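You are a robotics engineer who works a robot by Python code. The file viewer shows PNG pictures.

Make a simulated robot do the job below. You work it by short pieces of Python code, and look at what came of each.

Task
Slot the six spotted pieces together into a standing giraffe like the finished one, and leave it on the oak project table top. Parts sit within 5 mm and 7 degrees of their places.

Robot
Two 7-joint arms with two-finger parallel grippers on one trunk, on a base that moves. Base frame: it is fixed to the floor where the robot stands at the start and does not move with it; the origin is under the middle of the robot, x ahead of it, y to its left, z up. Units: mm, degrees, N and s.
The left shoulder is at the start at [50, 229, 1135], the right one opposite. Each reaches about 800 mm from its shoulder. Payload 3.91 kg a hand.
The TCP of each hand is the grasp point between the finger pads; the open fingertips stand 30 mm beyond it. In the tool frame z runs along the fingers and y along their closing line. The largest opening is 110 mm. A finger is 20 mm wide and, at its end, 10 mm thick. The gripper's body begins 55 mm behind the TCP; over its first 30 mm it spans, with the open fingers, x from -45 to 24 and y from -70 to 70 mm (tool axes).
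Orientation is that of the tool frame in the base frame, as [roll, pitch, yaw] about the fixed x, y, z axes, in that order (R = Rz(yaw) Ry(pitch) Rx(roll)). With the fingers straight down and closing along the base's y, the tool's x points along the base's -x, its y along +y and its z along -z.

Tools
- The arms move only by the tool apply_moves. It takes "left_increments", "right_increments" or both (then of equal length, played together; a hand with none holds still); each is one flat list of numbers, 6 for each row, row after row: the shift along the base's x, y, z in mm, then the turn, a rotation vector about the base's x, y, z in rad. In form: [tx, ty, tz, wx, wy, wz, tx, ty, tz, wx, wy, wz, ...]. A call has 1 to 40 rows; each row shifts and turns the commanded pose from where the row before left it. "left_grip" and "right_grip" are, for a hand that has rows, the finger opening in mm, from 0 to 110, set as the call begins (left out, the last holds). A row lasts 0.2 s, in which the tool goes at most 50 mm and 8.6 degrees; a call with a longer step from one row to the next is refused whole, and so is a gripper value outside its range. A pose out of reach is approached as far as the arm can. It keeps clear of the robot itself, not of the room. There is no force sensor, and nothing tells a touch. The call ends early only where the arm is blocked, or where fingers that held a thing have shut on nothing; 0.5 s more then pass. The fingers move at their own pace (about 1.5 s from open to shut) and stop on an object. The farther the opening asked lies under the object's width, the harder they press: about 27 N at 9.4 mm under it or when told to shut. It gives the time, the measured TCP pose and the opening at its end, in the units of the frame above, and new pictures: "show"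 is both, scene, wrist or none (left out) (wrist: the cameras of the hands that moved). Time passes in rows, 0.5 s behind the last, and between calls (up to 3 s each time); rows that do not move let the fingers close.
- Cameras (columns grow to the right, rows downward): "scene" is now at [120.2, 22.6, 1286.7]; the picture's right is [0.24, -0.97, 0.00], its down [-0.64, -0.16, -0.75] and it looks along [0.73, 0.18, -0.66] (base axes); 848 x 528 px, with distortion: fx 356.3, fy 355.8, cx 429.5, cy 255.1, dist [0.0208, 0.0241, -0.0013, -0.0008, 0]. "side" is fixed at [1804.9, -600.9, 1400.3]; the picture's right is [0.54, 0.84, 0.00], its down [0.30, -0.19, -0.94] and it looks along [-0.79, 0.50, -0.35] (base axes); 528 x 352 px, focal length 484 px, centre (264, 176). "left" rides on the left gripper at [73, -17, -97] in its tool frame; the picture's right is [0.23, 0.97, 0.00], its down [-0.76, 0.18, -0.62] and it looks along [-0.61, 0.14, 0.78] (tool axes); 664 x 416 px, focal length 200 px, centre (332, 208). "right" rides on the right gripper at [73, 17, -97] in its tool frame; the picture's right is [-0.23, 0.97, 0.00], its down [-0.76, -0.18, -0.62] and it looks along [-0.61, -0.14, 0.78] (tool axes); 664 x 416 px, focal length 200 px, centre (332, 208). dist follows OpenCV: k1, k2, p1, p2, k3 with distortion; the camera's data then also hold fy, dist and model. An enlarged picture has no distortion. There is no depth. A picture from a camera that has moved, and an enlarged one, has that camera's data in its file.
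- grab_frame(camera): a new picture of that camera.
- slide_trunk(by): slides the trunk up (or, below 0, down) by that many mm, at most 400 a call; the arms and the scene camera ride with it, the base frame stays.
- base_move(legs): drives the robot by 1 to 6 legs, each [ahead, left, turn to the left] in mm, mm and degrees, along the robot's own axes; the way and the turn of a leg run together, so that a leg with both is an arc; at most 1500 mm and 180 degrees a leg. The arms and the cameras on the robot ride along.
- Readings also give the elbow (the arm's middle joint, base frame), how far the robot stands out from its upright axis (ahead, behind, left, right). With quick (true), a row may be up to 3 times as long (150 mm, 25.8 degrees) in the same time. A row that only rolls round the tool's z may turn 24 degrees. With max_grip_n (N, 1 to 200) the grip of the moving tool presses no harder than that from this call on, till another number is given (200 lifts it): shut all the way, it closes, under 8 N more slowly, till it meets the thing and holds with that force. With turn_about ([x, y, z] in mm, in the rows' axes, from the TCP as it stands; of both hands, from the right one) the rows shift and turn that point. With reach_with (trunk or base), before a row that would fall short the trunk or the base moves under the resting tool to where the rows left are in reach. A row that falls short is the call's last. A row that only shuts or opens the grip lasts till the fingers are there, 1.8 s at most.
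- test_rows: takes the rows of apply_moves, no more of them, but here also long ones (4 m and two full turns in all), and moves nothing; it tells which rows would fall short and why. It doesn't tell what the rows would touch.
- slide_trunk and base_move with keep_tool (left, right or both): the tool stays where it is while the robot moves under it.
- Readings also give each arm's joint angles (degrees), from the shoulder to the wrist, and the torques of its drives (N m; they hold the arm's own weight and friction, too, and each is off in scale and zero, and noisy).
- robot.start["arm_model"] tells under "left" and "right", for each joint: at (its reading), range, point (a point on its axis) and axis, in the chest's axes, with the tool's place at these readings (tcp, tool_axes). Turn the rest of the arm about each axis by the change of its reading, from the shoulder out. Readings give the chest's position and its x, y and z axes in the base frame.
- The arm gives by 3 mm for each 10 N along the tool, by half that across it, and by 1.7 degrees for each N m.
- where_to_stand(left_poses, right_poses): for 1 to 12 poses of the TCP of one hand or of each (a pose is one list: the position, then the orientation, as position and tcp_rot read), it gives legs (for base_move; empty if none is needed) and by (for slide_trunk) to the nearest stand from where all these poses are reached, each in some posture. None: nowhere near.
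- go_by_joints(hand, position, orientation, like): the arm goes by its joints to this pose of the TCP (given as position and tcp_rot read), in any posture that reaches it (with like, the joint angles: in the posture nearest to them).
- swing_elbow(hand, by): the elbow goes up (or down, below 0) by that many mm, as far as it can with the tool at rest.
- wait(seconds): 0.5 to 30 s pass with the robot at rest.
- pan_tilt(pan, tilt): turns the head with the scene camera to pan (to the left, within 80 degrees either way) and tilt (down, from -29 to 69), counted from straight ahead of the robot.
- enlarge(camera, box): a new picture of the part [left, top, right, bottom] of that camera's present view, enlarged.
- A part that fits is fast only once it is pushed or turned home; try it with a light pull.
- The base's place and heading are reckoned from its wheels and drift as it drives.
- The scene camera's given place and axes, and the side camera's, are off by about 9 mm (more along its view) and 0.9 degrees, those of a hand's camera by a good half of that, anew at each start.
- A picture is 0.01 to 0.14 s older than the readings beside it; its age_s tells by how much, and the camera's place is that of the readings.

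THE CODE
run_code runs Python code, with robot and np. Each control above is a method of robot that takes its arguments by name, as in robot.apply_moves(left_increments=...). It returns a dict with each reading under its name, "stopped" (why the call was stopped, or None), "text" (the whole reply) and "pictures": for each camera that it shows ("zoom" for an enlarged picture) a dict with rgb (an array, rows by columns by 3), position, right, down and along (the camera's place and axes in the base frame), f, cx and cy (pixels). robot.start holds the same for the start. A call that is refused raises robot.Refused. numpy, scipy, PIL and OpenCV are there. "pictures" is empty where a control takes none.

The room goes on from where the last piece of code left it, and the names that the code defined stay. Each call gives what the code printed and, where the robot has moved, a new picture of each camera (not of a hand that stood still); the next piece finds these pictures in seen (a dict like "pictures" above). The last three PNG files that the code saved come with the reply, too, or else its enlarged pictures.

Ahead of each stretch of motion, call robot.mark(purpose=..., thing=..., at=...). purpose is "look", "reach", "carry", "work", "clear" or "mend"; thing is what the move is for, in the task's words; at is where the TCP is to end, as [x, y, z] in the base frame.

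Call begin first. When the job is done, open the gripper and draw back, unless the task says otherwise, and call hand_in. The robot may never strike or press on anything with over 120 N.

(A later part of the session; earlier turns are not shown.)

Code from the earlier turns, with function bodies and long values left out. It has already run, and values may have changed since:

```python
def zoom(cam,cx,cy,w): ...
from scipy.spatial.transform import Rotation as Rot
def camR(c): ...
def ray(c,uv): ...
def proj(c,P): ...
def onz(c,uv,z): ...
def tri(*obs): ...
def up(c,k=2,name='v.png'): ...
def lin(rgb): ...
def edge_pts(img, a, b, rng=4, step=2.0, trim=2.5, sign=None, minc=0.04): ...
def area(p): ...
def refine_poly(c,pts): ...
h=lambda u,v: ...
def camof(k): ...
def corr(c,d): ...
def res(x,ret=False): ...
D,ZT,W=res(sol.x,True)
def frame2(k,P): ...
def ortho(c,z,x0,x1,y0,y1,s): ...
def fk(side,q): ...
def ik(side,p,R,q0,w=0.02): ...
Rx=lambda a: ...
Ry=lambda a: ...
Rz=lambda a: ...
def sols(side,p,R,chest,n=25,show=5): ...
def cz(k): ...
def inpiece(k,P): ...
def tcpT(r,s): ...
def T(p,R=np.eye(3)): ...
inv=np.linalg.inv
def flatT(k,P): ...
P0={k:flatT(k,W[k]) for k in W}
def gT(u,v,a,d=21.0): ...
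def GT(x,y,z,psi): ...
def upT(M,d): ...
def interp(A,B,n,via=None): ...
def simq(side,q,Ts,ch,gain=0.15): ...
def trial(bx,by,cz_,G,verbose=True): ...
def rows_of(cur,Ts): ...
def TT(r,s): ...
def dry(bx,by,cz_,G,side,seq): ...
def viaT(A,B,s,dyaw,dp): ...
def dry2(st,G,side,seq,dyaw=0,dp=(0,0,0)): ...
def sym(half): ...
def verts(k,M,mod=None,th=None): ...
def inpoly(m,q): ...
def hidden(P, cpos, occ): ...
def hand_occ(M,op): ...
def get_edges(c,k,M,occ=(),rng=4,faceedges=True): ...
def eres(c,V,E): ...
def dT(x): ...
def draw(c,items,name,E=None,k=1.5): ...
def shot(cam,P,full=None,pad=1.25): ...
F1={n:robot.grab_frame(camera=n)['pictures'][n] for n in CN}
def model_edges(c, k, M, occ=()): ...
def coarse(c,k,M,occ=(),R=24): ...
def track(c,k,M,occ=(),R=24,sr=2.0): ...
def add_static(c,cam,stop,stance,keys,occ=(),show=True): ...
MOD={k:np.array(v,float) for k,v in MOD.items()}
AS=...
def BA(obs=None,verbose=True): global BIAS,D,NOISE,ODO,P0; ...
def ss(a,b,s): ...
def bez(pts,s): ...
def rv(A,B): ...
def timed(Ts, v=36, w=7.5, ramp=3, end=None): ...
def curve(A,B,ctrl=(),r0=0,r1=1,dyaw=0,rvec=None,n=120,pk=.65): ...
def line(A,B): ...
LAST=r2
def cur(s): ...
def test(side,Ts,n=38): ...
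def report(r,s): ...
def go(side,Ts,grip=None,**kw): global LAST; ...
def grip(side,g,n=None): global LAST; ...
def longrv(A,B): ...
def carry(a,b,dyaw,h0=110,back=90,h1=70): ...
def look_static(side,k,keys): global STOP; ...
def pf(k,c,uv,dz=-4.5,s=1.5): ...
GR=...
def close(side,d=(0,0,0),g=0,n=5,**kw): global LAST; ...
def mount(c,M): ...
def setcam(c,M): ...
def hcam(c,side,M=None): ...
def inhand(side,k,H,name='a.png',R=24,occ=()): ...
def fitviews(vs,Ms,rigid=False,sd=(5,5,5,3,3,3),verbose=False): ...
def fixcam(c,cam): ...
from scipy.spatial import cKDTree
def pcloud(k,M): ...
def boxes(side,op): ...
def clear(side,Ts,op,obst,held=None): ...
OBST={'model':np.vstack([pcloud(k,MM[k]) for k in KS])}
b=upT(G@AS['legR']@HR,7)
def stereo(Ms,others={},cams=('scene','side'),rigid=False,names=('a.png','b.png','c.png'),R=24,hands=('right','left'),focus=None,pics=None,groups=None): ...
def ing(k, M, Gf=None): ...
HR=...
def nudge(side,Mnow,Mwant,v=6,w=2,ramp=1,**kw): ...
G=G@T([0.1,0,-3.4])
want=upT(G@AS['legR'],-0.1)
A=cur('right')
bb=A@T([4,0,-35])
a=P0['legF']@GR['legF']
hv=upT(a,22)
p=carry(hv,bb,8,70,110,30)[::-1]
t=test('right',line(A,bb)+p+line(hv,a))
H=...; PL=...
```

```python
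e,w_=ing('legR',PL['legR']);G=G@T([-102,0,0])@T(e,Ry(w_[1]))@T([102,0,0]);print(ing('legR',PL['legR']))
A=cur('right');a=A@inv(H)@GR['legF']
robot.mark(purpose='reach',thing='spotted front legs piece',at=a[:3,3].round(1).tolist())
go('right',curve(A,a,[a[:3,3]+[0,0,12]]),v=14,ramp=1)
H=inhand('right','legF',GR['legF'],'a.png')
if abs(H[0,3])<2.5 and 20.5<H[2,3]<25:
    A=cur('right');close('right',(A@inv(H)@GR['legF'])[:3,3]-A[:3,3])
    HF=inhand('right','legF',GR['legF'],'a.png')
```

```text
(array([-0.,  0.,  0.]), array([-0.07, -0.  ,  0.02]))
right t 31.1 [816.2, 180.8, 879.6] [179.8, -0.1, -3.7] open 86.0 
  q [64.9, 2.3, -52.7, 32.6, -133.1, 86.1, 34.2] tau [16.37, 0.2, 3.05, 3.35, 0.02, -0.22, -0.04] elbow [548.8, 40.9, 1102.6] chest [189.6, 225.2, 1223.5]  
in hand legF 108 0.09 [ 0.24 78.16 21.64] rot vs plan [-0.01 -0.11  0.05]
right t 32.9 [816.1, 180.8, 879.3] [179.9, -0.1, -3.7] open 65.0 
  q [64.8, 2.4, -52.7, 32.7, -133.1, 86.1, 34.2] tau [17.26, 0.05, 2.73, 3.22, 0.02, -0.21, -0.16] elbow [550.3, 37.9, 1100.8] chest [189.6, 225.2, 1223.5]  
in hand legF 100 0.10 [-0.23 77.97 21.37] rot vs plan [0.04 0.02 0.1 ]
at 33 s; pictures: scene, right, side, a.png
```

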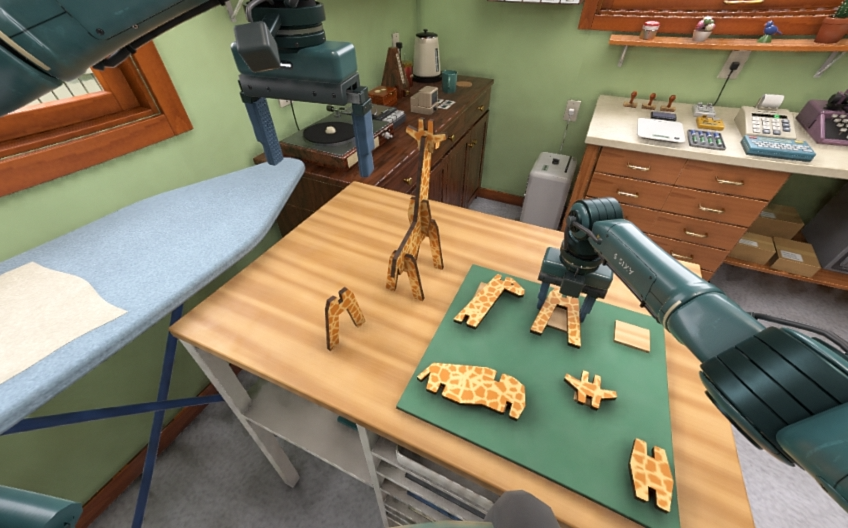

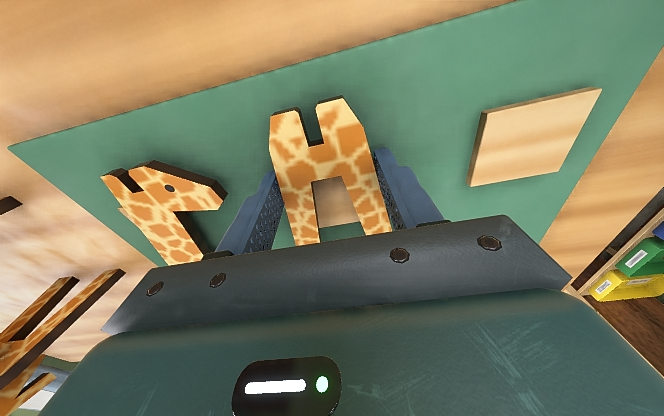

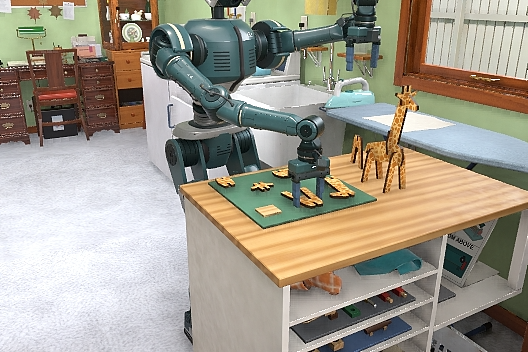

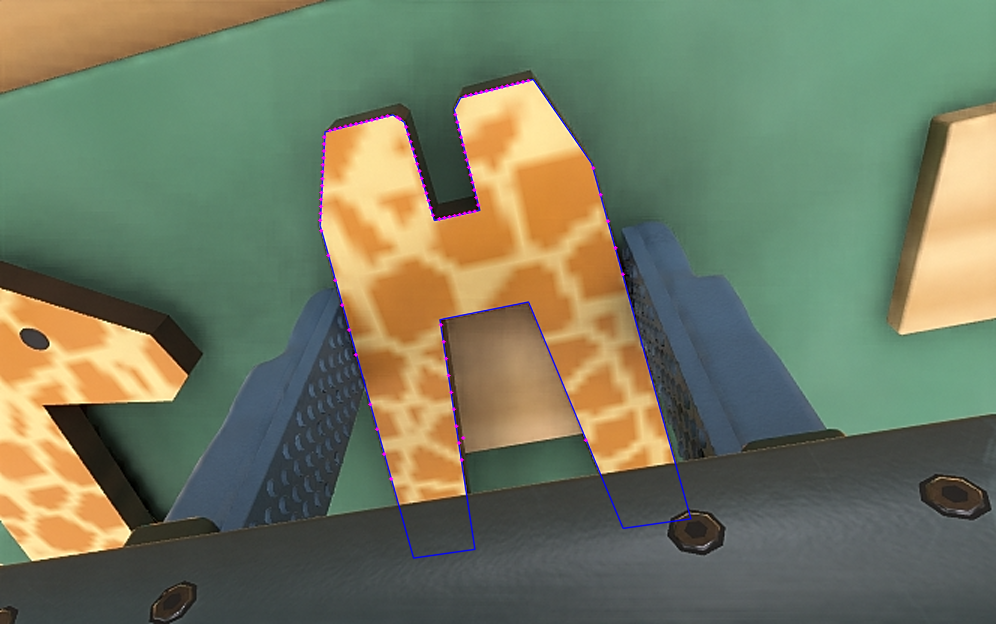

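```python
del OBST['flat legF']
OFFR=G[:3,:3]@np.array([-0.5,1.2,2.7])  # readings minus seen, right hand at the site
A=cur('right');b=T(OFFR)@upT(G@AS['legF']@HF,5)
for dy in (12,20,28):
    p=carry(A,b,dy,130,90,100);t=test('right',p+line(b,upT(b,-6)));print(dy,t)
    if 'every' in t: break
cl=clear('right',p[::3]+[upT(b,-5)],65,OBST,cKDTree(pcloud('legF',inv(HF))));print(cl)
if 'every' in t and min(v[0] for k,v in cl.items() if isinstance(v,tuple))>5:
    robot.mark(purpose='carry',thing='spotted front legs piece',at=(G@AS['legF']@HF)[:3,3].round(1).tolist())
    go('right',p,v=32,w=7,end=4)
    PF=stereo({'legF':upT(G@AS['legF'],5)},PL);print('by readings',ing('legF',cur('right')@inv(HF)),'\nseen',ing('legF',PF['legF']))
```

```text
12 every row is in reach
{'model': (90.2, 'f+', 40), 'flat body': (7.4, 'wrist', 41), 'flat neck': (29.3, 'F-', 0), 'flat ears': (45.5, 'held', 2), 'flat con': (88.9, 'wrist', 33), 'legR': (88.3, 'f+', 41), 'hand over table': np.float64(31.1), 'piece over table': [15, 50, 66, 70, 68, 64, 60, 56, 49, 32, 6]}
right t 37.8 [588.2, 426.2, 923.4] [-80.7, -89.7, -27.7] open 65.0 
  q [30.7, 14.8, -72.6, 88.3, -122.7, -5.1, -23.2] tau [9.34, -2.33, 4.84, 4.99, 0.06, -0.97, -0.14] elbow [435.8, -36.2, 967.5] chest [189.7, 225.3, 1223.7]  
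rms [('scene', 'legF', 0.18), ('side', 'legF', 0.3)] sd [0.03 0.02 0.05 0.02 0.02 0.04]
by readings (array([0.04, 6.97, 4.5 ]), array([-0.4 , -0.37, -0.  ])) 
seen (array([1.46, 8.05, 2.64]), array([-0.13, -0.45,  0.03]))
at 38 s; pictures: scene, right, side, a.png, b.png
```

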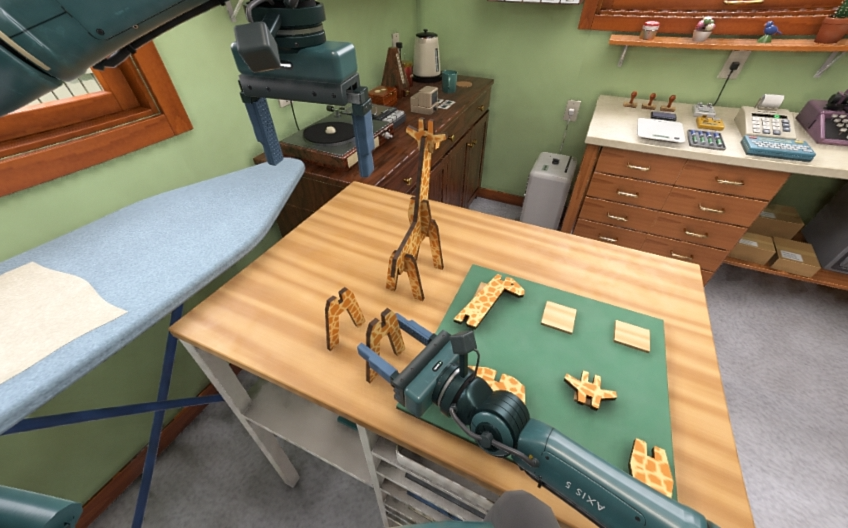

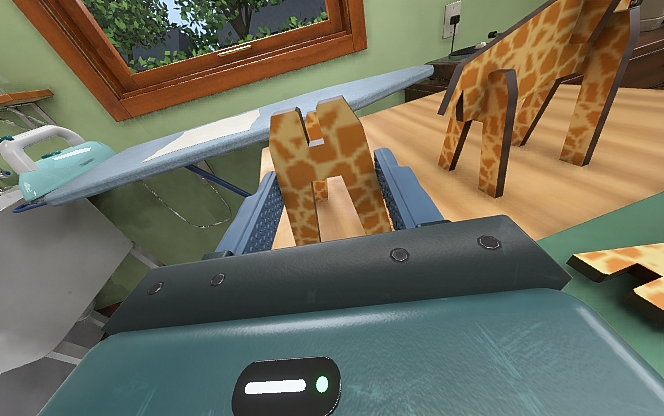

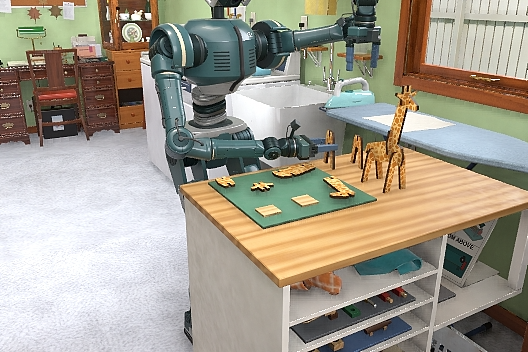

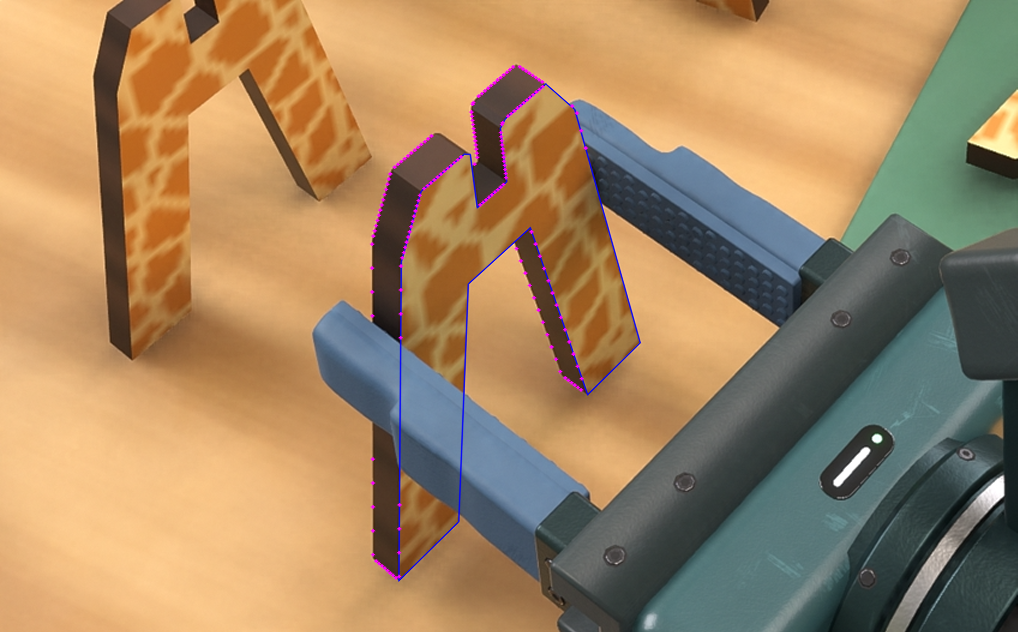

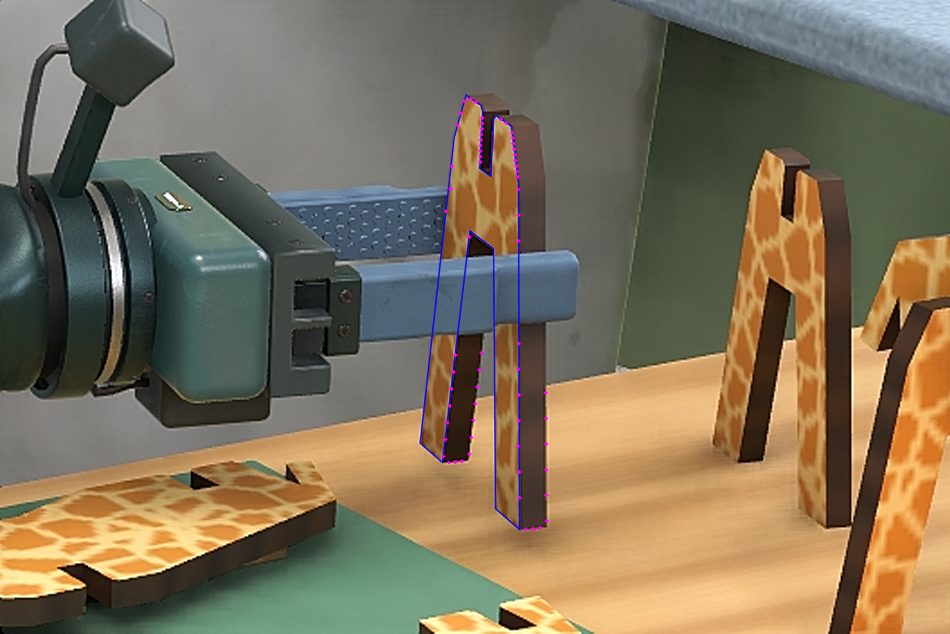

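```python
want=upT(G@AS['legF'],1.2);nudge('right',PF['legF'],want,v=4)
PF=stereo({'legF':want},PL,names=(None,'a.png'));print('seen',ing('legF',PF['legF']))
```

```text
right t 38.7 [591.3, 426.4, 916.7] [-1.2, -89.5, -106.8] open 65.0 
  q [34.0, 15.1, -77.0, 85.9, -122.4, -9.2, -20.6] tau [9.12, -1.87, 3.71, 3.49, -0.05, -0.5, -0.17] elbow [448.9, -34.8, 972.9] chest [189.4, 224.9, 1223.7]  
rms [('scene', 'legF', 0.19), ('side', 'legF', 0.28)] sd [0.04 0.02 0.07 0.03 0.03 0.04]
seen (array([-0.9 ,  0.08, -0.74]), array([ 0.15,  0.07, -0.28]))
at 39 s; pictures: scene, right, side, a.png
```

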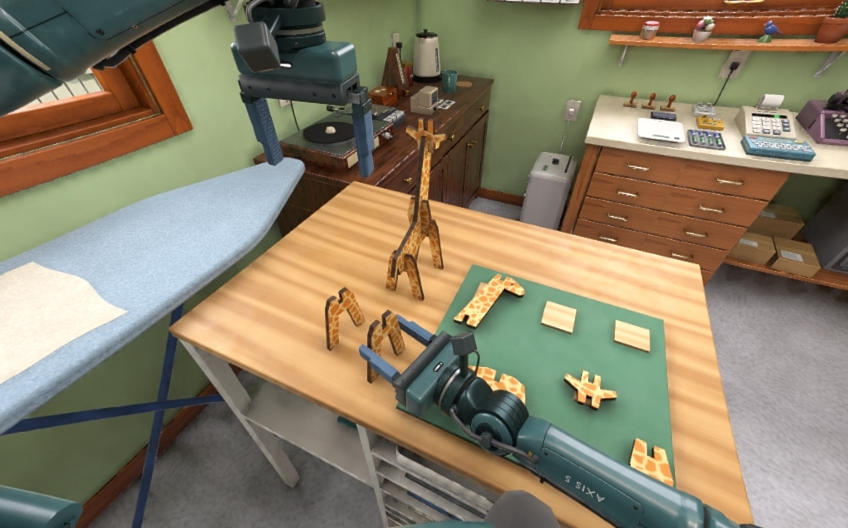

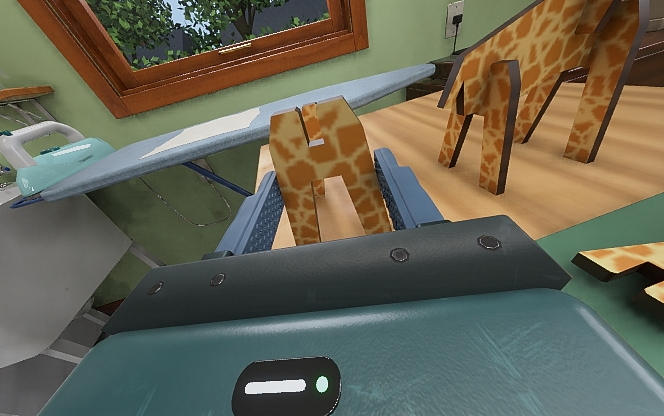

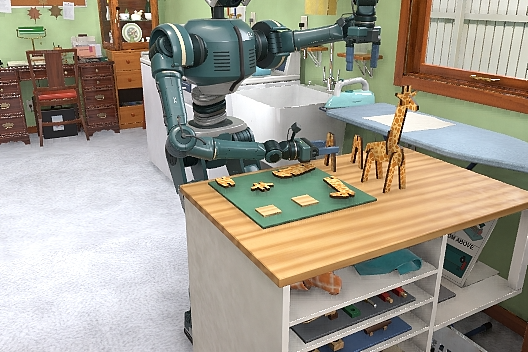

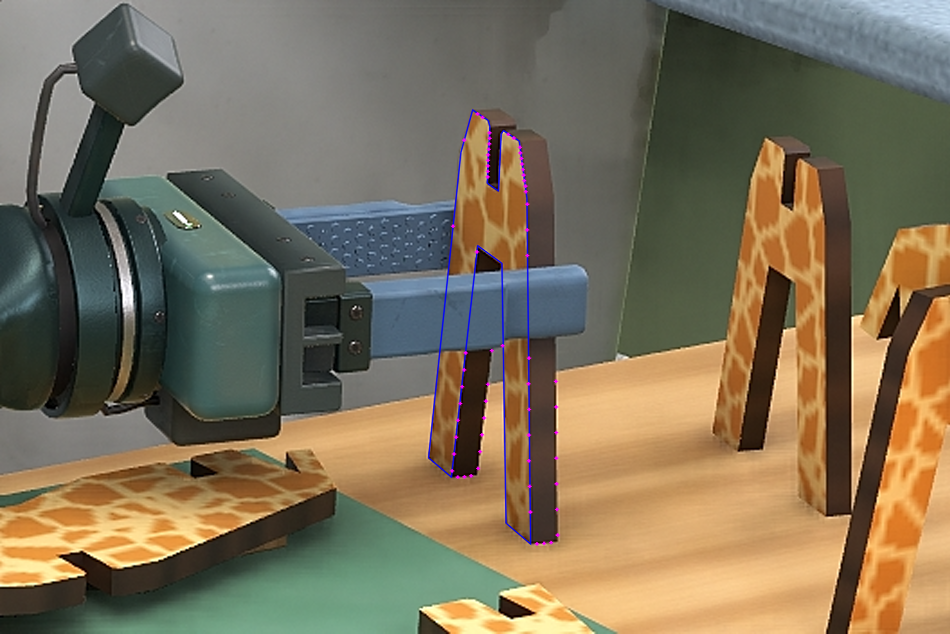

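```python
PP=stereo({**PL,**PF},names=('a.png',None))
for k in PP: print(k,ing(k,PP[k]))
Q=inv(PP['legR'])@PP['legF'];print(Q[:3,3],np.degrees(Rot.from_matrix(Q[:3,:3]).as_rotvec()))
```

```text
rms [('scene', 'legR', 0.15), ('scene', 'legF', 0.17), ('side', 'legR', 0.22), ('side', 'legF', 0.28)] sd [0.03 0.02 0.05 0.04 0.04 0.05 0.04 0.02 0.07 0.03 0.03 0.05]
legR (array([-0.02, -0.06,  0.06]), array([-0.05, -0.04,  0.01]))
legF (array([-0.88,  0.08, -0.71]), array([ 0.15,  0.05, -0.28]))
[  0.84   0.11 101.14] [0.29 0.09 0.2 ]
at 39 s; pictures: a.png
```

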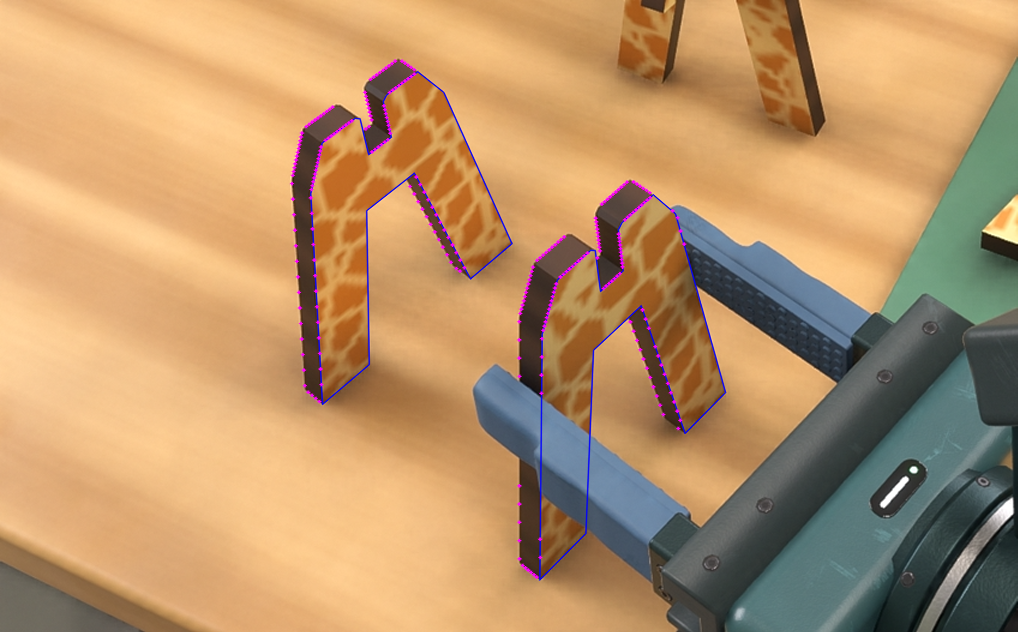

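```python
def shift(side,d,w=(0,0,0),n=1,hold=1,about=None):
    # d, w in giraffe axes
    global LAST
    A=cur(side);R=Rot.from_rotvec(G[:3,:3]@np.radians(w)).as_matrix();c=A[:3,3] if about is None else about
    B=T(G[:3,:3]@np.array(d,float))@T(c,R)@T(-c)@A
    LAST=robot.apply_moves(**{side+'_increments':rows_of(A,interp(A,B,n))+[0.]*6*hold});report(LAST,side)
shift('right',(0.8,0.6,0.55))
PP=stereo(PP,names=(None,None))
for k in PP: print(k,ing(k,PP[k]))
```

```text
right t 39.1 [591.3, 426.5, 916.7] [-4.5, -89.5, -103.3] open 65.0 
  q [34.0, 15.1, -77.0, 86.0, -122.4, -9.1, -20.5] tau [8.82, -1.73, 3.7, 3.72, -0.03, -0.46, -0.16] elbow [448.9, -34.8, 972.9] chest [189.5, 225.0, 1223.7]  
rms [('scene', 'legR', 0.14), ('scene', 'legF', 0.17), ('side', 'legR', 0.21), ('side', 'legF', 0.32)] sd [0.03 0.02 0.05 0.04 0.04 0.05 0.04 0.02 0.07 0.03 0.03 0.05]
legR (array([ 0.03, -0.06, -0.  ]), array([-0.04, -0.03,  0.03]))
legF (array([-1.37,  0.1 , -0.39]), array([ 0.12,  0.03, -0.38]))
at 39 s; pictures: scene, right, side, 205_zoom.png, 206_zoom.png
```

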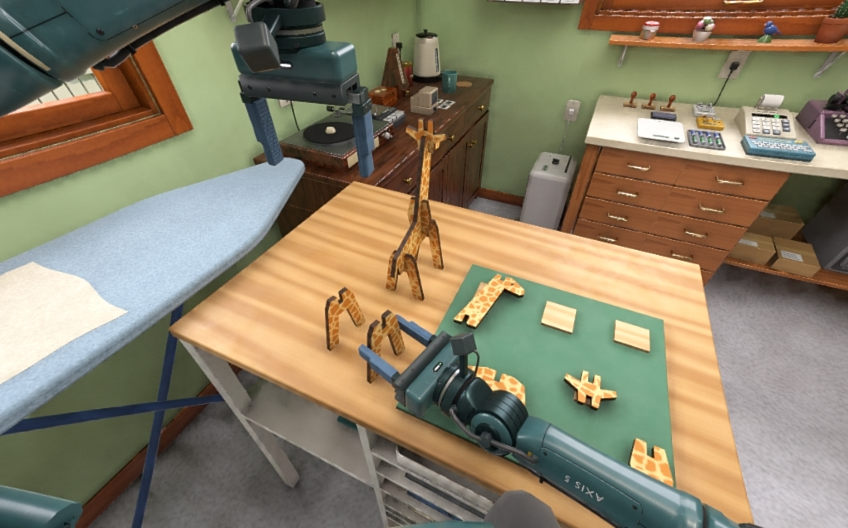

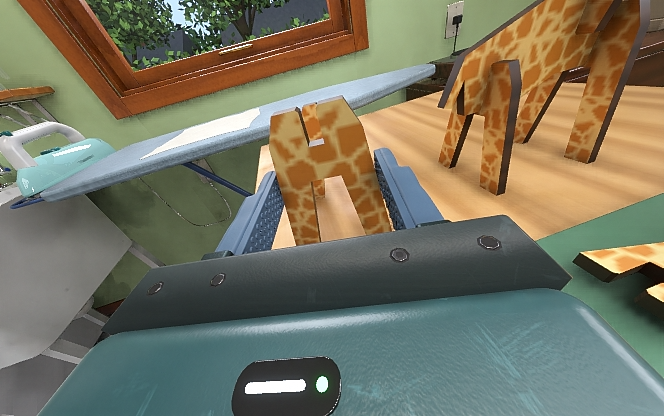

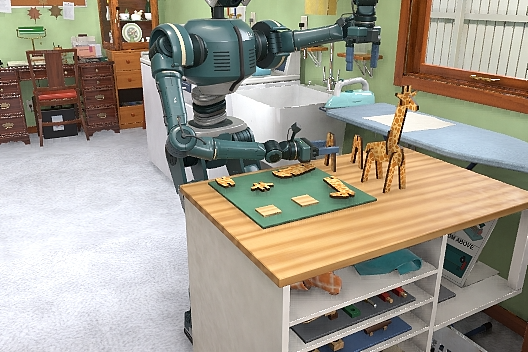

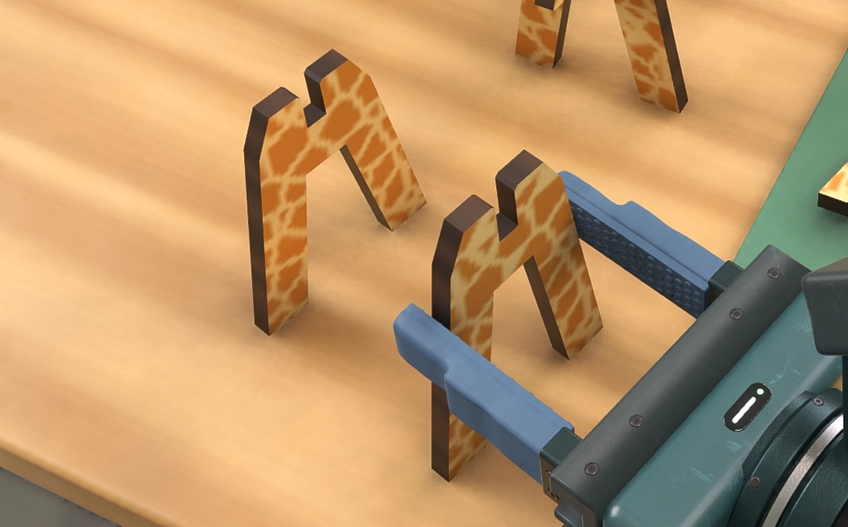

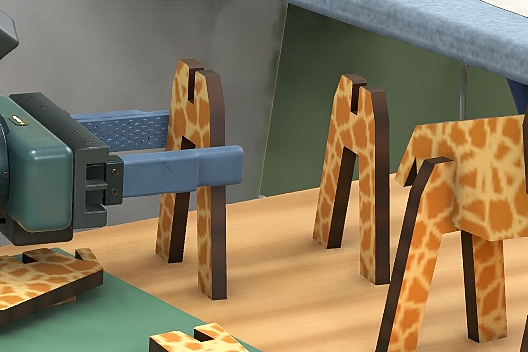

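```python
PP=stereo(PP,names=('a.png',None))
for k in PP: print(k,ing(k,PP[k]))
r=robot.grab_frame(camera='right');print(r['text']);print(LAST['text'])
HF2=inhand('right','legF',HF,None)
```

```text
rms [('scene', 'legR', 0.14), ('scene', 'legF', 0.17), ('side', 'legR', 0.19), ('side', 'legF', 0.29)] sd [0.03 0.02 0.05 0.04 0.03 0.05 0.04 0.02 0.07 0.03 0.03 0.05]
legR (array([ 0.  , -0.06, -0.04]), array([-0.03, -0.01, -0.  ]))
legF (array([-1.31,  0.11, -0.4 ]), array([ 0.13,  0.04, -0.36]))
taken
clock: 39.1
left_position: [633.0, 525.4, 1205.6]
left_tcp_rot: [-179.9, 0.0, -172.9]
left_opening: 110.3
left_joint angles: [103.3, 45.1, -77.6, 89.4, -80.1, 111.7, -132.7]
left_joint torques: [13.87, 0.3, 5.92, -0.24, 0.14, -0.01, 0.08]
left_elbow: [409.1, 690.9, 1278.8]
right_position: [591.3, 426.5, 916.7]
right_tcp_rot: [-4.5, -89.5, -103.3]
right_opening: 65.0
right_joint angles: [34.0, 15.1, -77.0, 86.0, -122.4, -9.1, -20.5]
right_joint torques: [8.82, -1.73, 3.7, 3.72, -0.03, -0.46, -0.16]
right_elbow: [448.9, -34.8, 972.9]
right joints allow a turn about the tool's z of: [200.0, -180.0]
trunk travel left (down, up): [-444.0, 59.0]
robot x, y, heading: [189.1, 224.8, 7.0]
stands out: [526.0, 295.0, 502.0, 355.0]
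chest position: [189.5, 225.0, 1223.7]
chest axes: [[0.9924, 0.1232, 0.0002], [-0.1232, 0.9924, 0.0002], [-0.0002, -0.0002, 1.0]]
head pan, tilt: [13.9, 41.4]
in hand legF 44 0.05 [-0.08 77.85 21.73] rot vs plan [ 0.47  0.25 -0.01]
at 39 s; pictures: a.png
```

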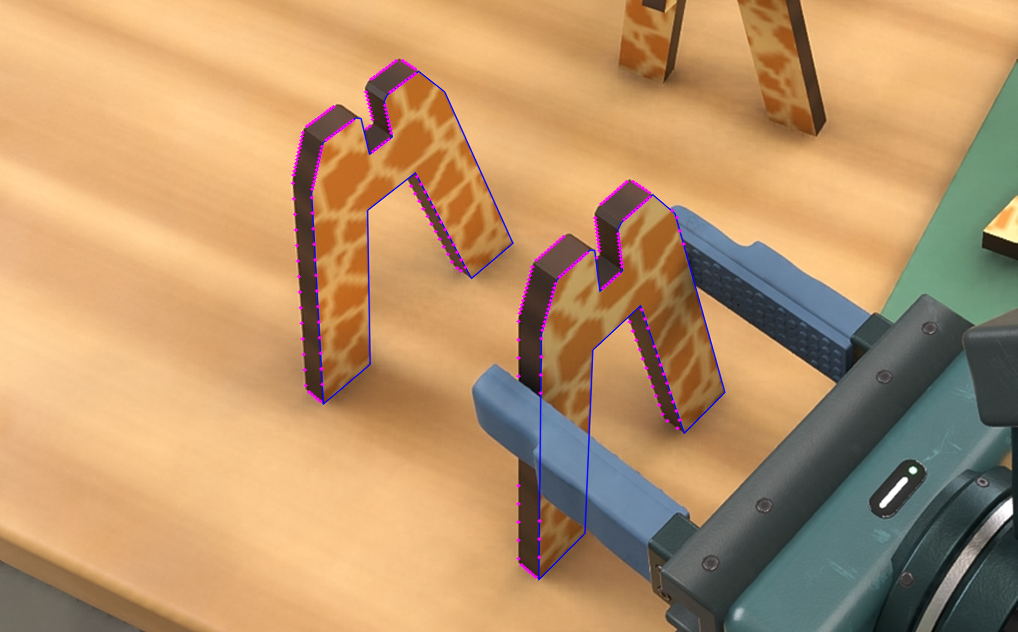

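```python
shift('right',(1.3,0.8,0.2),n=1,hold=2)
PP=stereo(PP,names=('a.png',None))
for k in PP: print(k,ing(k,PP[k]))
```

```text
right t 39.8 [590.1, 426.2, 916.9] [-9.8, -89.4, -98.2] open 65.0 
  q [33.7, 15.2, -76.8, 86.2, -122.4, -9.2, -20.7] tau [8.76, -0.99, 3.77, 3.36, -0.03, -0.4, -0.16] elbow [445.0, -37.4, 973.7] chest [189.5, 225.2, 1223.7]  
rms [('scene', 'legR', 0.15), ('scene', 'legF', 0.17), ('side', 'legR', 0.16), ('side', 'legF', 0.22)] sd [0.03 0.02 0.05 0.04 0.03 0.05 0.04 0.02 0.07 0.03 0.03 0.05]
legR (array([ 0.04, -0.09, -0.11]), array([-0.04, -0.01, -0.01]))
legF (array([-0.35, -0.01, -0.2 ]), array([ 0.06, -0.05, -0.45]))
at 40 s; pictures: scene, right, side, a.png
```

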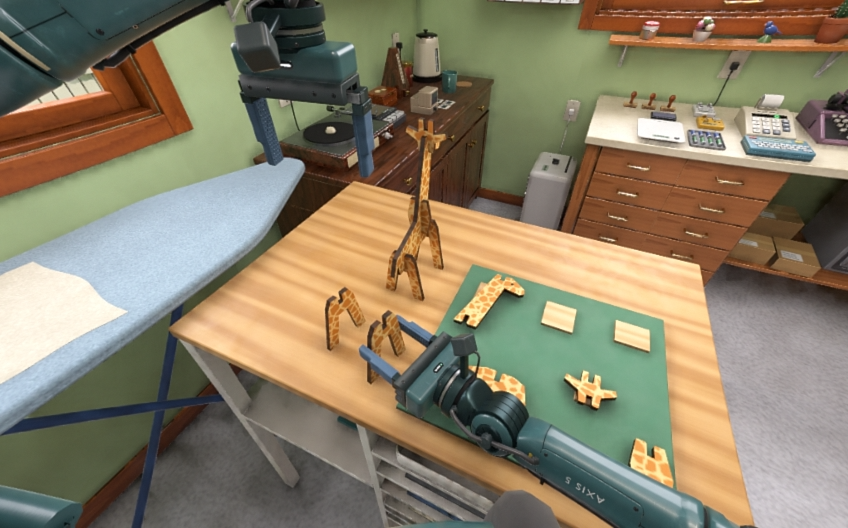

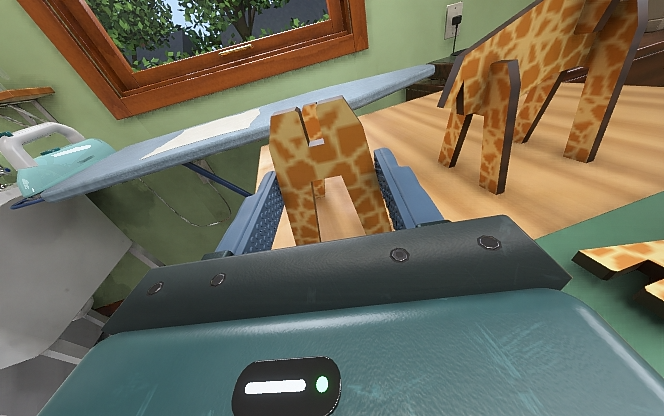

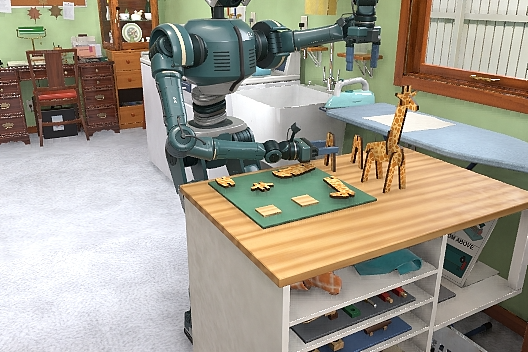

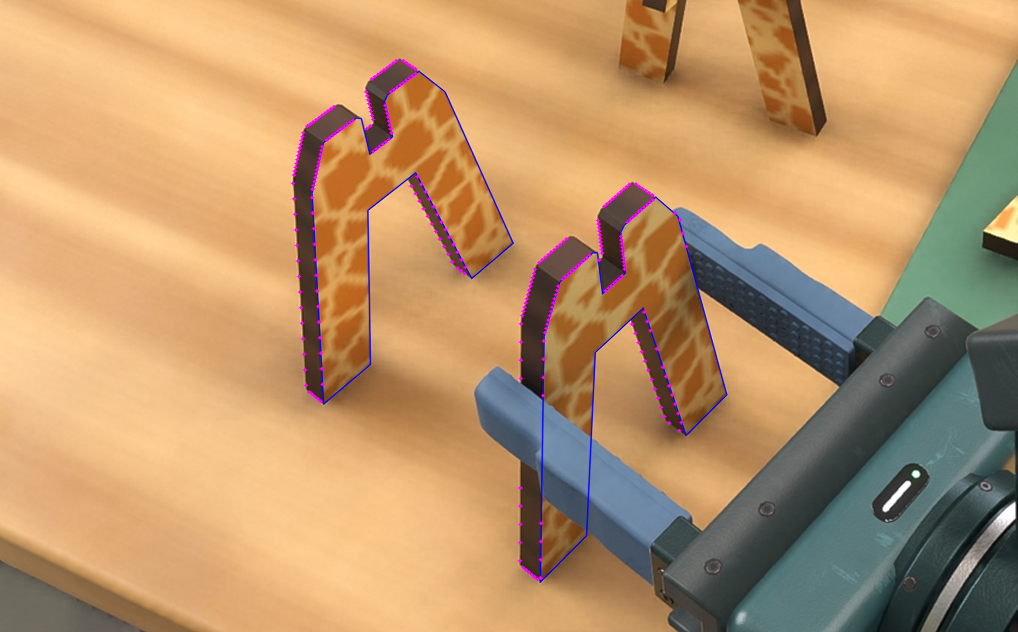

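```python
PL=dict(PP);OBST['legF']=pcloud('legF',PL['legF'])
A=cur('right');bb=A@T([6,0,-32]);a=P0['con']@GR['con'];hv=upT(a,24)
for dy in (8,16,0,24):
    p=carry(hv,bb,dy,70,70,70)[::-1];t=test('right',line(A,bb)+p+line(hv,a));print(dy,t)
    if 'every' in t: break
cl=clear('right',line(A,bb)+p[::3],86,OBST);print(cl)
if 'every' in t and min(v[0] for k,v in cl.items() if isinstance(v,tuple))>5:
    robot.mark(purpose='clear',thing='spotted front legs piece',at=bb[:3,3].round(1).tolist())
    grip('right',88)
    go('right',line(A,bb),v=14,ramp=1)
    robot.mark(purpose='reach',thing='spotted collar piece',at=a[:3,3].round(1).tolist())
    go('right',p,grip=68,v=36,w=7.5)
    PL=stereo(PL,names=('a.png',None))
    for k in PL: print(k,ing(k,PL[k]))
```

```text
8 every row is in reach
{'model': (82.9, 'f+', 0), 'flat body': (4.6, 'wrist', 0), 'flat neck': (78.5, 'palm', 0), 'flat ears': (52.4, 'f-', 51), 'flat con': (22.5, 'f-', 51), 'legR': (88.6, 'f+', 0), 'legF': (7.4, 'f+', 0), 'hand over table': np.float64(28.2)}
at 40 s; pictures: scene, side
```

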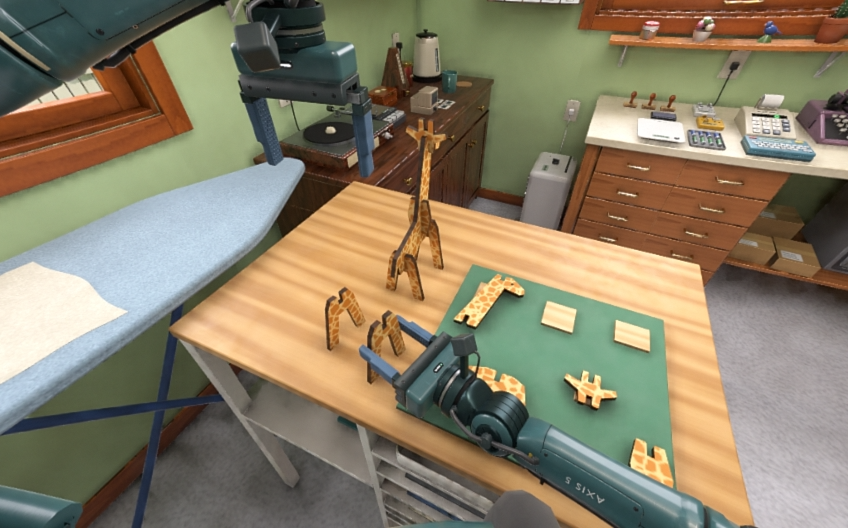

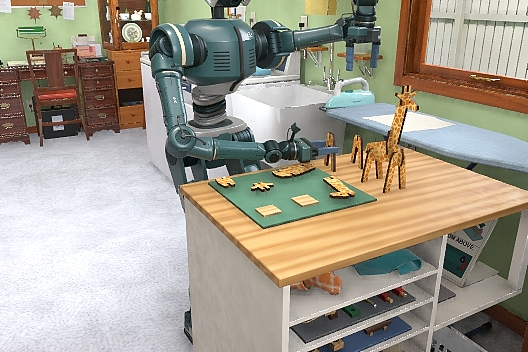

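```python
robot.mark(purpose='clear',thing='spotted front legs piece',at=bb[:3,3].round(1).tolist())
grip('right',88)
go('right',line(A,bb),v=14,ramp=1)
robot.mark(purpose='reach',thing='spotted collar piece',at=a[:3,3].round(1).tolist())
go('right',p,grip=68,v=36,w=7.5)
PL=stereo(PL,names=('a.png',None))
for k in PL: print(k,ing(k,PL[k]))
Hc=inhand('right','con',inv(P0['con'])@cur('right'),'b.png')
```

```text
right t 40.6 [589.8, 426.9, 917.1] [47.9, -89.7, -155.7] open 87.4 
  q [33.4, 15.2, -76.4, 86.3, -122.5, -8.5, -21.2] tau [9.89, -1.68, 4.81, 4.58, 0.05, -1.01, -0.15] elbow [444.4, -38.7, 968.4] chest [189.6, 225.2, 1223.6]  
right t 41.9 [579.2, 396.4, 923.6] [45.9, -89.7, -153.9] open 87.4 
  q [30.4, 20.6, -74.2, 93.3, -122.1, -6.8, -23.0] tau [9.52, -1.21, 4.13, 4.47, -0.04, -1.04, -0.08] elbow [430.8, -68.5, 972.2] chest [189.6, 225.2, 1223.7]  
right t 46.5 [568.3, 51.4, 905.9] [-179.7, 0.1, -3.7] open 67.4 
  q [30.3, 48.7, -45.8, 122.0, -123.5, 101.7, 65.7] tau [7.62, 4.24, 4.4, 2.14, -0.05, -0.23, -0.1] elbow [413.7, -201.9, 1043.0] chest [189.6, 225.2, 1223.7]  
rms [('scene', 'legR', 0.15), ('scene', 'legF', 0.17), ('side', 'legR', 0.19), ('side', 'legF', 0.21)] sd [0.03 0.02 0.05 0.04 0.04 0.05 0.03 0.02 0.06 0.03 0.03 0.04]
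legR (array([ 0.02, -0.1 , -0.02]), array([-0.04, -0.03,  0.01]))
legF (array([-0.36, -0.1 , -0.09]), array([-0.03, -0.03, -0.  ]))
in hand con 167 0.09 [-1.58 37.39 49.06] rot vs plan [-0.24  0.22  0.11]
at 47 s; pictures: scene, right, side, a.png, b.png
```

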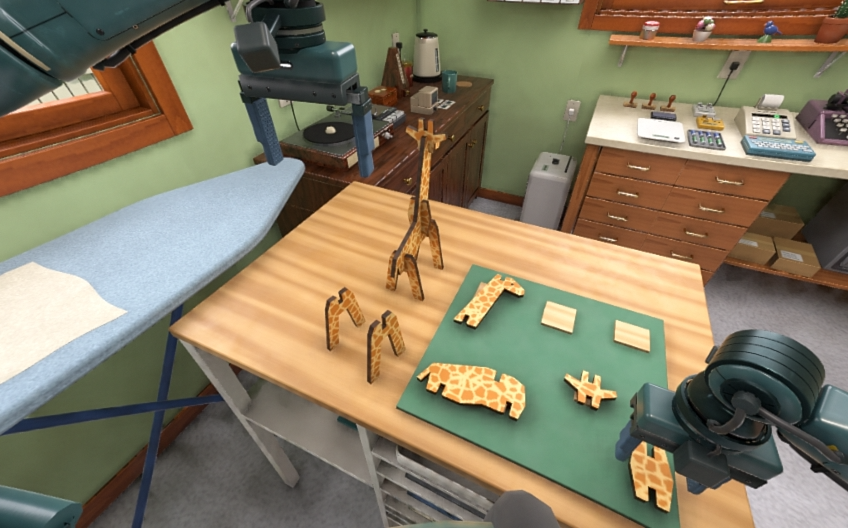

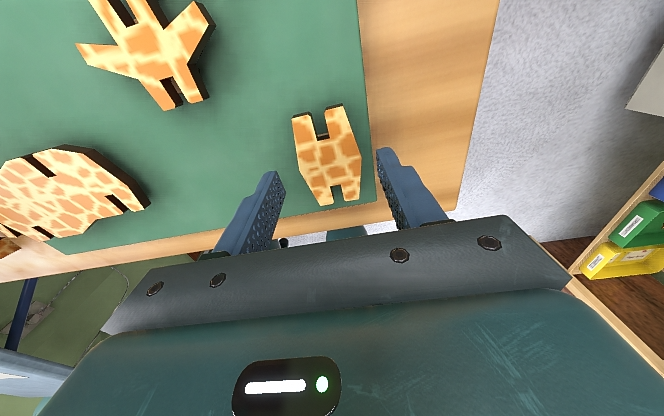

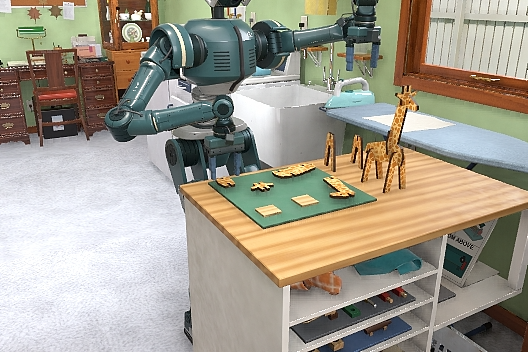

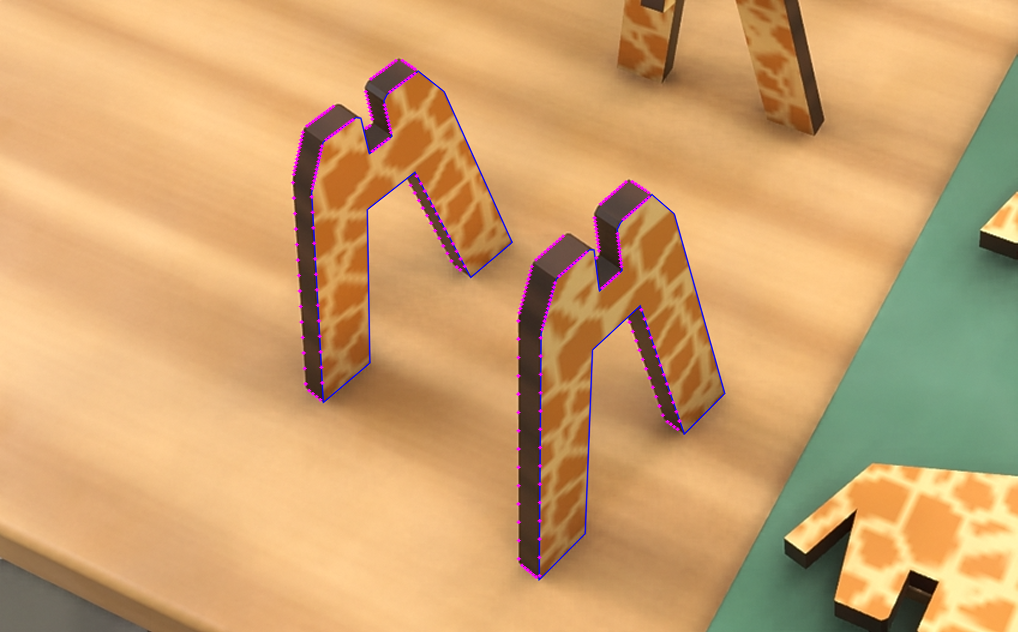

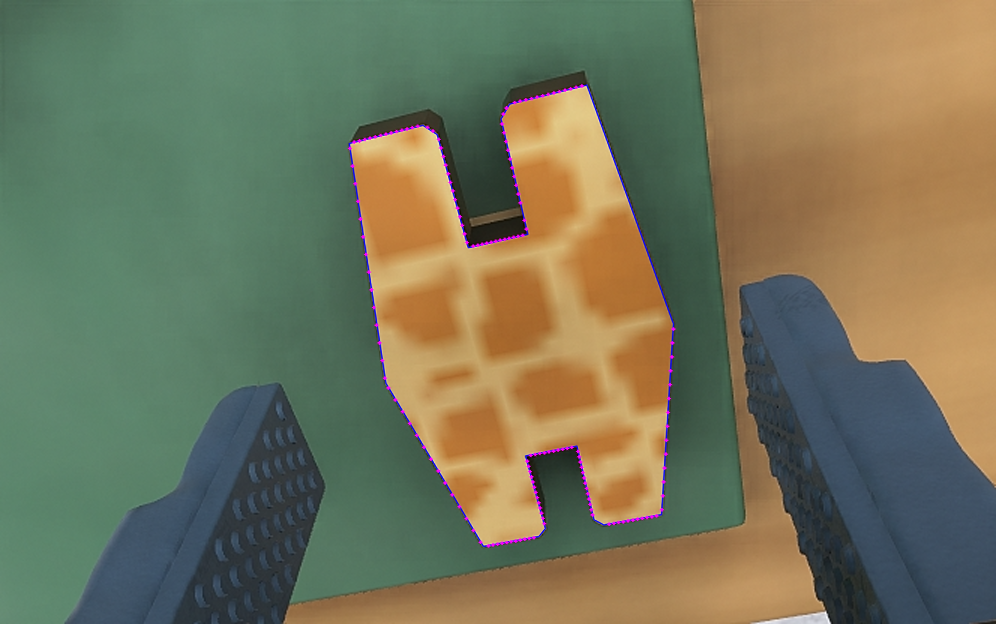

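```python
G=G@T([-0.17,-0.1,-0.05])
for k in PL: OBST[k]=pcloud(k,PL[k])
A=cur('left');a=P0['body']@GR['body'];hv=upT(a,24)
p1=curve(A,hv,[hv[:3,3]+[0,10,230]],0,.85);print(clear('left',p1[::3],86,OBST))
b=upT(G@AS['body']@GR['body'],48);O2={k:v for k,v in OBST.items() if k!='flat body'}
def carryL(a,b,dyaw,h0,c1,h1,r1=.85,pk=.65): return curve(a,b,[a[:3,3]+[0,0,h0],(a[:3,3]+b[:3,3])/2+c1,b[:3,3]+[0,0,h1]],.08,r1,dyaw,pk=pk)
ch=np.array(LAST['chest position']);CH=T(ch,Rz(7.08))
for dy in (0,-12,-20,-30):
    p=carryL(a,b,dy,130,np.array([0,-30,130]),60)
    print(dy,test('left',p1[::3]+line(hv,a)+p+line(b,upT(b,-52))+line(upT(b,-48),upT(b,-48)@T([0,0,-50]))),clear('left',p[::3],64,O2,cKDTree(pcloud('body',inv(GR['body'])))))
    q,o=simq('left',np.array(LAST['left_joint angles']),[inv(CH)@M for M in p1[::6]+p[::4]+[upT(b,-48)]],np.zeros(3));print('   ',q.round(0),(CH@np.r_[o[-1,8:],1]).round(0))
```

```text
{'model': (148.0, 'palm', 40), 'flat body': (16.3, 'f+', 40), 'flat neck': (60.2, 'f-', 40), 'flat ears': (132.8, 'cam', 40), 'flat con': (183.2, 'cam', 40), 'legR': (184.5, 'box', 40), 'legF': (82.9, 'box', 40), 'hand over table': np.float64(66.0)}
0 every row is in reach {'model': (100.9, 'f+', 40), 'flat neck': (66.5, 'F-', 0), 'flat ears': (68.7, 'held', 0), 'flat con': (142.2, 'held', 0), 'legR': (12.2, 'held', 40), 'legF': (8.3, 'held', 40), 'hand over table': np.float64(42.0), 'piece over table': [14, 61, 94, 118, 135, 147, 154, 157, 154, 141, 120]}
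    [ -17.   45.  -16.  115. -123.   -9.  -91.] [ 138.  667. 1006.    1.]
-12 every row is in reach {'model': (99.5, 'held', 25), 'flat neck': (66.5, 'F-', 0), 'flat ears': (68.7, 'held', 0), 'flat con': (142.2, 'held', 0), 'legR': (12.2, 'held', 40), 'legF': (8.3, 'held', 40), 'hand over table': np.float64(42.0), 'piece over table': [14, 61, 94, 118, 135, 147, 154, 157, 154, 141, 120]}
    [ -17.   44.  -15.  115. -128.   -8.  -87.] [ 136.  663. 1002.    1.]
-20 every row is in reach {'model': (91.7, 'held', 24), 'flat neck': (66.5, 'F-', 0), 'flat ears': (68.7, 'held', 0), 'flat con': (142.2, 'held', 0), 'legR': (12.2, 'held', 40), 'legF': (8.3, 'held', 40), 'hand over table': np.float64(42.0), 'piece over table': [14, 61, 94, 118, 135, 147, 154, 157, 154, 141, 120]}
    [ -18.   44.  -15.  115. -129.   -8.  -86.] [ 136.  663. 1002.    1.]
-30 every row is in reach {'model': (84.0, 'held', 24), 'flat neck': (66.5, 'F-', 0), 'flat ears': (68.7, 'held', 0), 'flat con': (142.2, 'held', 0), 'legR': (12.2, 'held', 40), 'legF': (8.3, 'held', 40), 'hand over table': np.float64(42.0), 'piece over table': [14, 61, 94, 118, 135, 147, 154, 157, 154, 141, 120]}
    [ -18.   44.  -15.  115. -130.   -8.  -85.] [ 135.  662. 1002.    1.]
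at 47 s; pictures: scene, side
```

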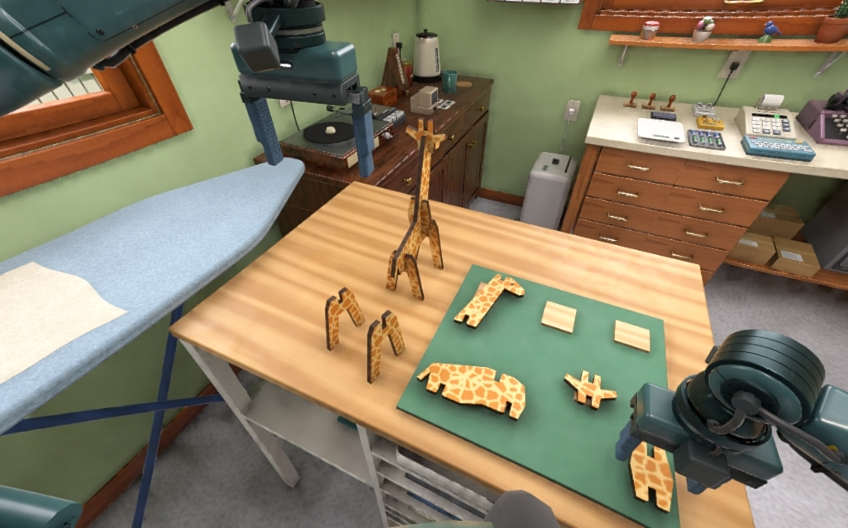

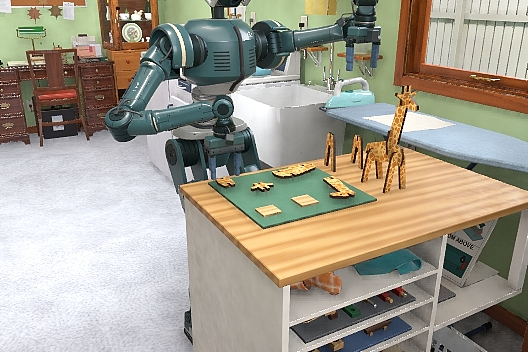

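```python
robot.mark(purpose='reach',thing='spotted body piece',at=a[:3,3].round(1).tolist())
go('left',p1,grip=86,v=36,w=8)
cs_=look_static('left','body',['body','ears'])
H=inhand('left','body',inv(P0['body'])@cur('left'),'a.png');print((inv(P0['body'])@cur('left'))[:3,3])
def tipview(side,cam,name,k=2):
    M=cur(side);g=LAST[side+'_opening']/2;tips=np.array([[x,y,30] for y in(g,-g) for x in(10,-10)])@M[:3,:3].T+M[:3,3]
    c=shot(cam,tips,F1[cam] if cam in('scene','side') else None,1.5);c=fixcam(c,cam) if cam in('scene','side') else hcam(c,cam)
    draw(c,[],name,np.c_[np.zeros((4,2)),proj(c,tips)],k);print(((proj(c,tips)+.5)*k-.5).round(0).tolist());return c
c1=tipview('left','side','b.png');c2=tipview('left','left','c.png',1.5)
```

```text
left t 50.6 [600.9, 301.3, 904.6] [179.8, -0.3, -73.5] open 86.2 
  q [83.5, 17.3, -106.0, 95.0, -97.8, 72.6, -0.8] tau [13.82, 1.41, 6.92, 0.63, 0.14, -0.01, 0.05] elbow [497.4, 570.4, 1185.3] chest [188.9, 225.2, 1224.7]  
left 4 body 171 0.19 [-4.6  2.9  0. ]
in hand body 169 0.18 [-59.57   7.73  45.94] rot vs plan [-0.12 -0.32 -0.12]
[-63.68   2.33  46.91]
[[396.0, 332.0], [440.0, 314.0], [649.0, 401.0], [692.0, 383.0]]
[[824.0, 308.0], [771.0, 420.0], [192.0, 179.0], [185.0, 311.0]]
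at 51 s; pictures: scene, left, side, a.png, b.png, c.png
```

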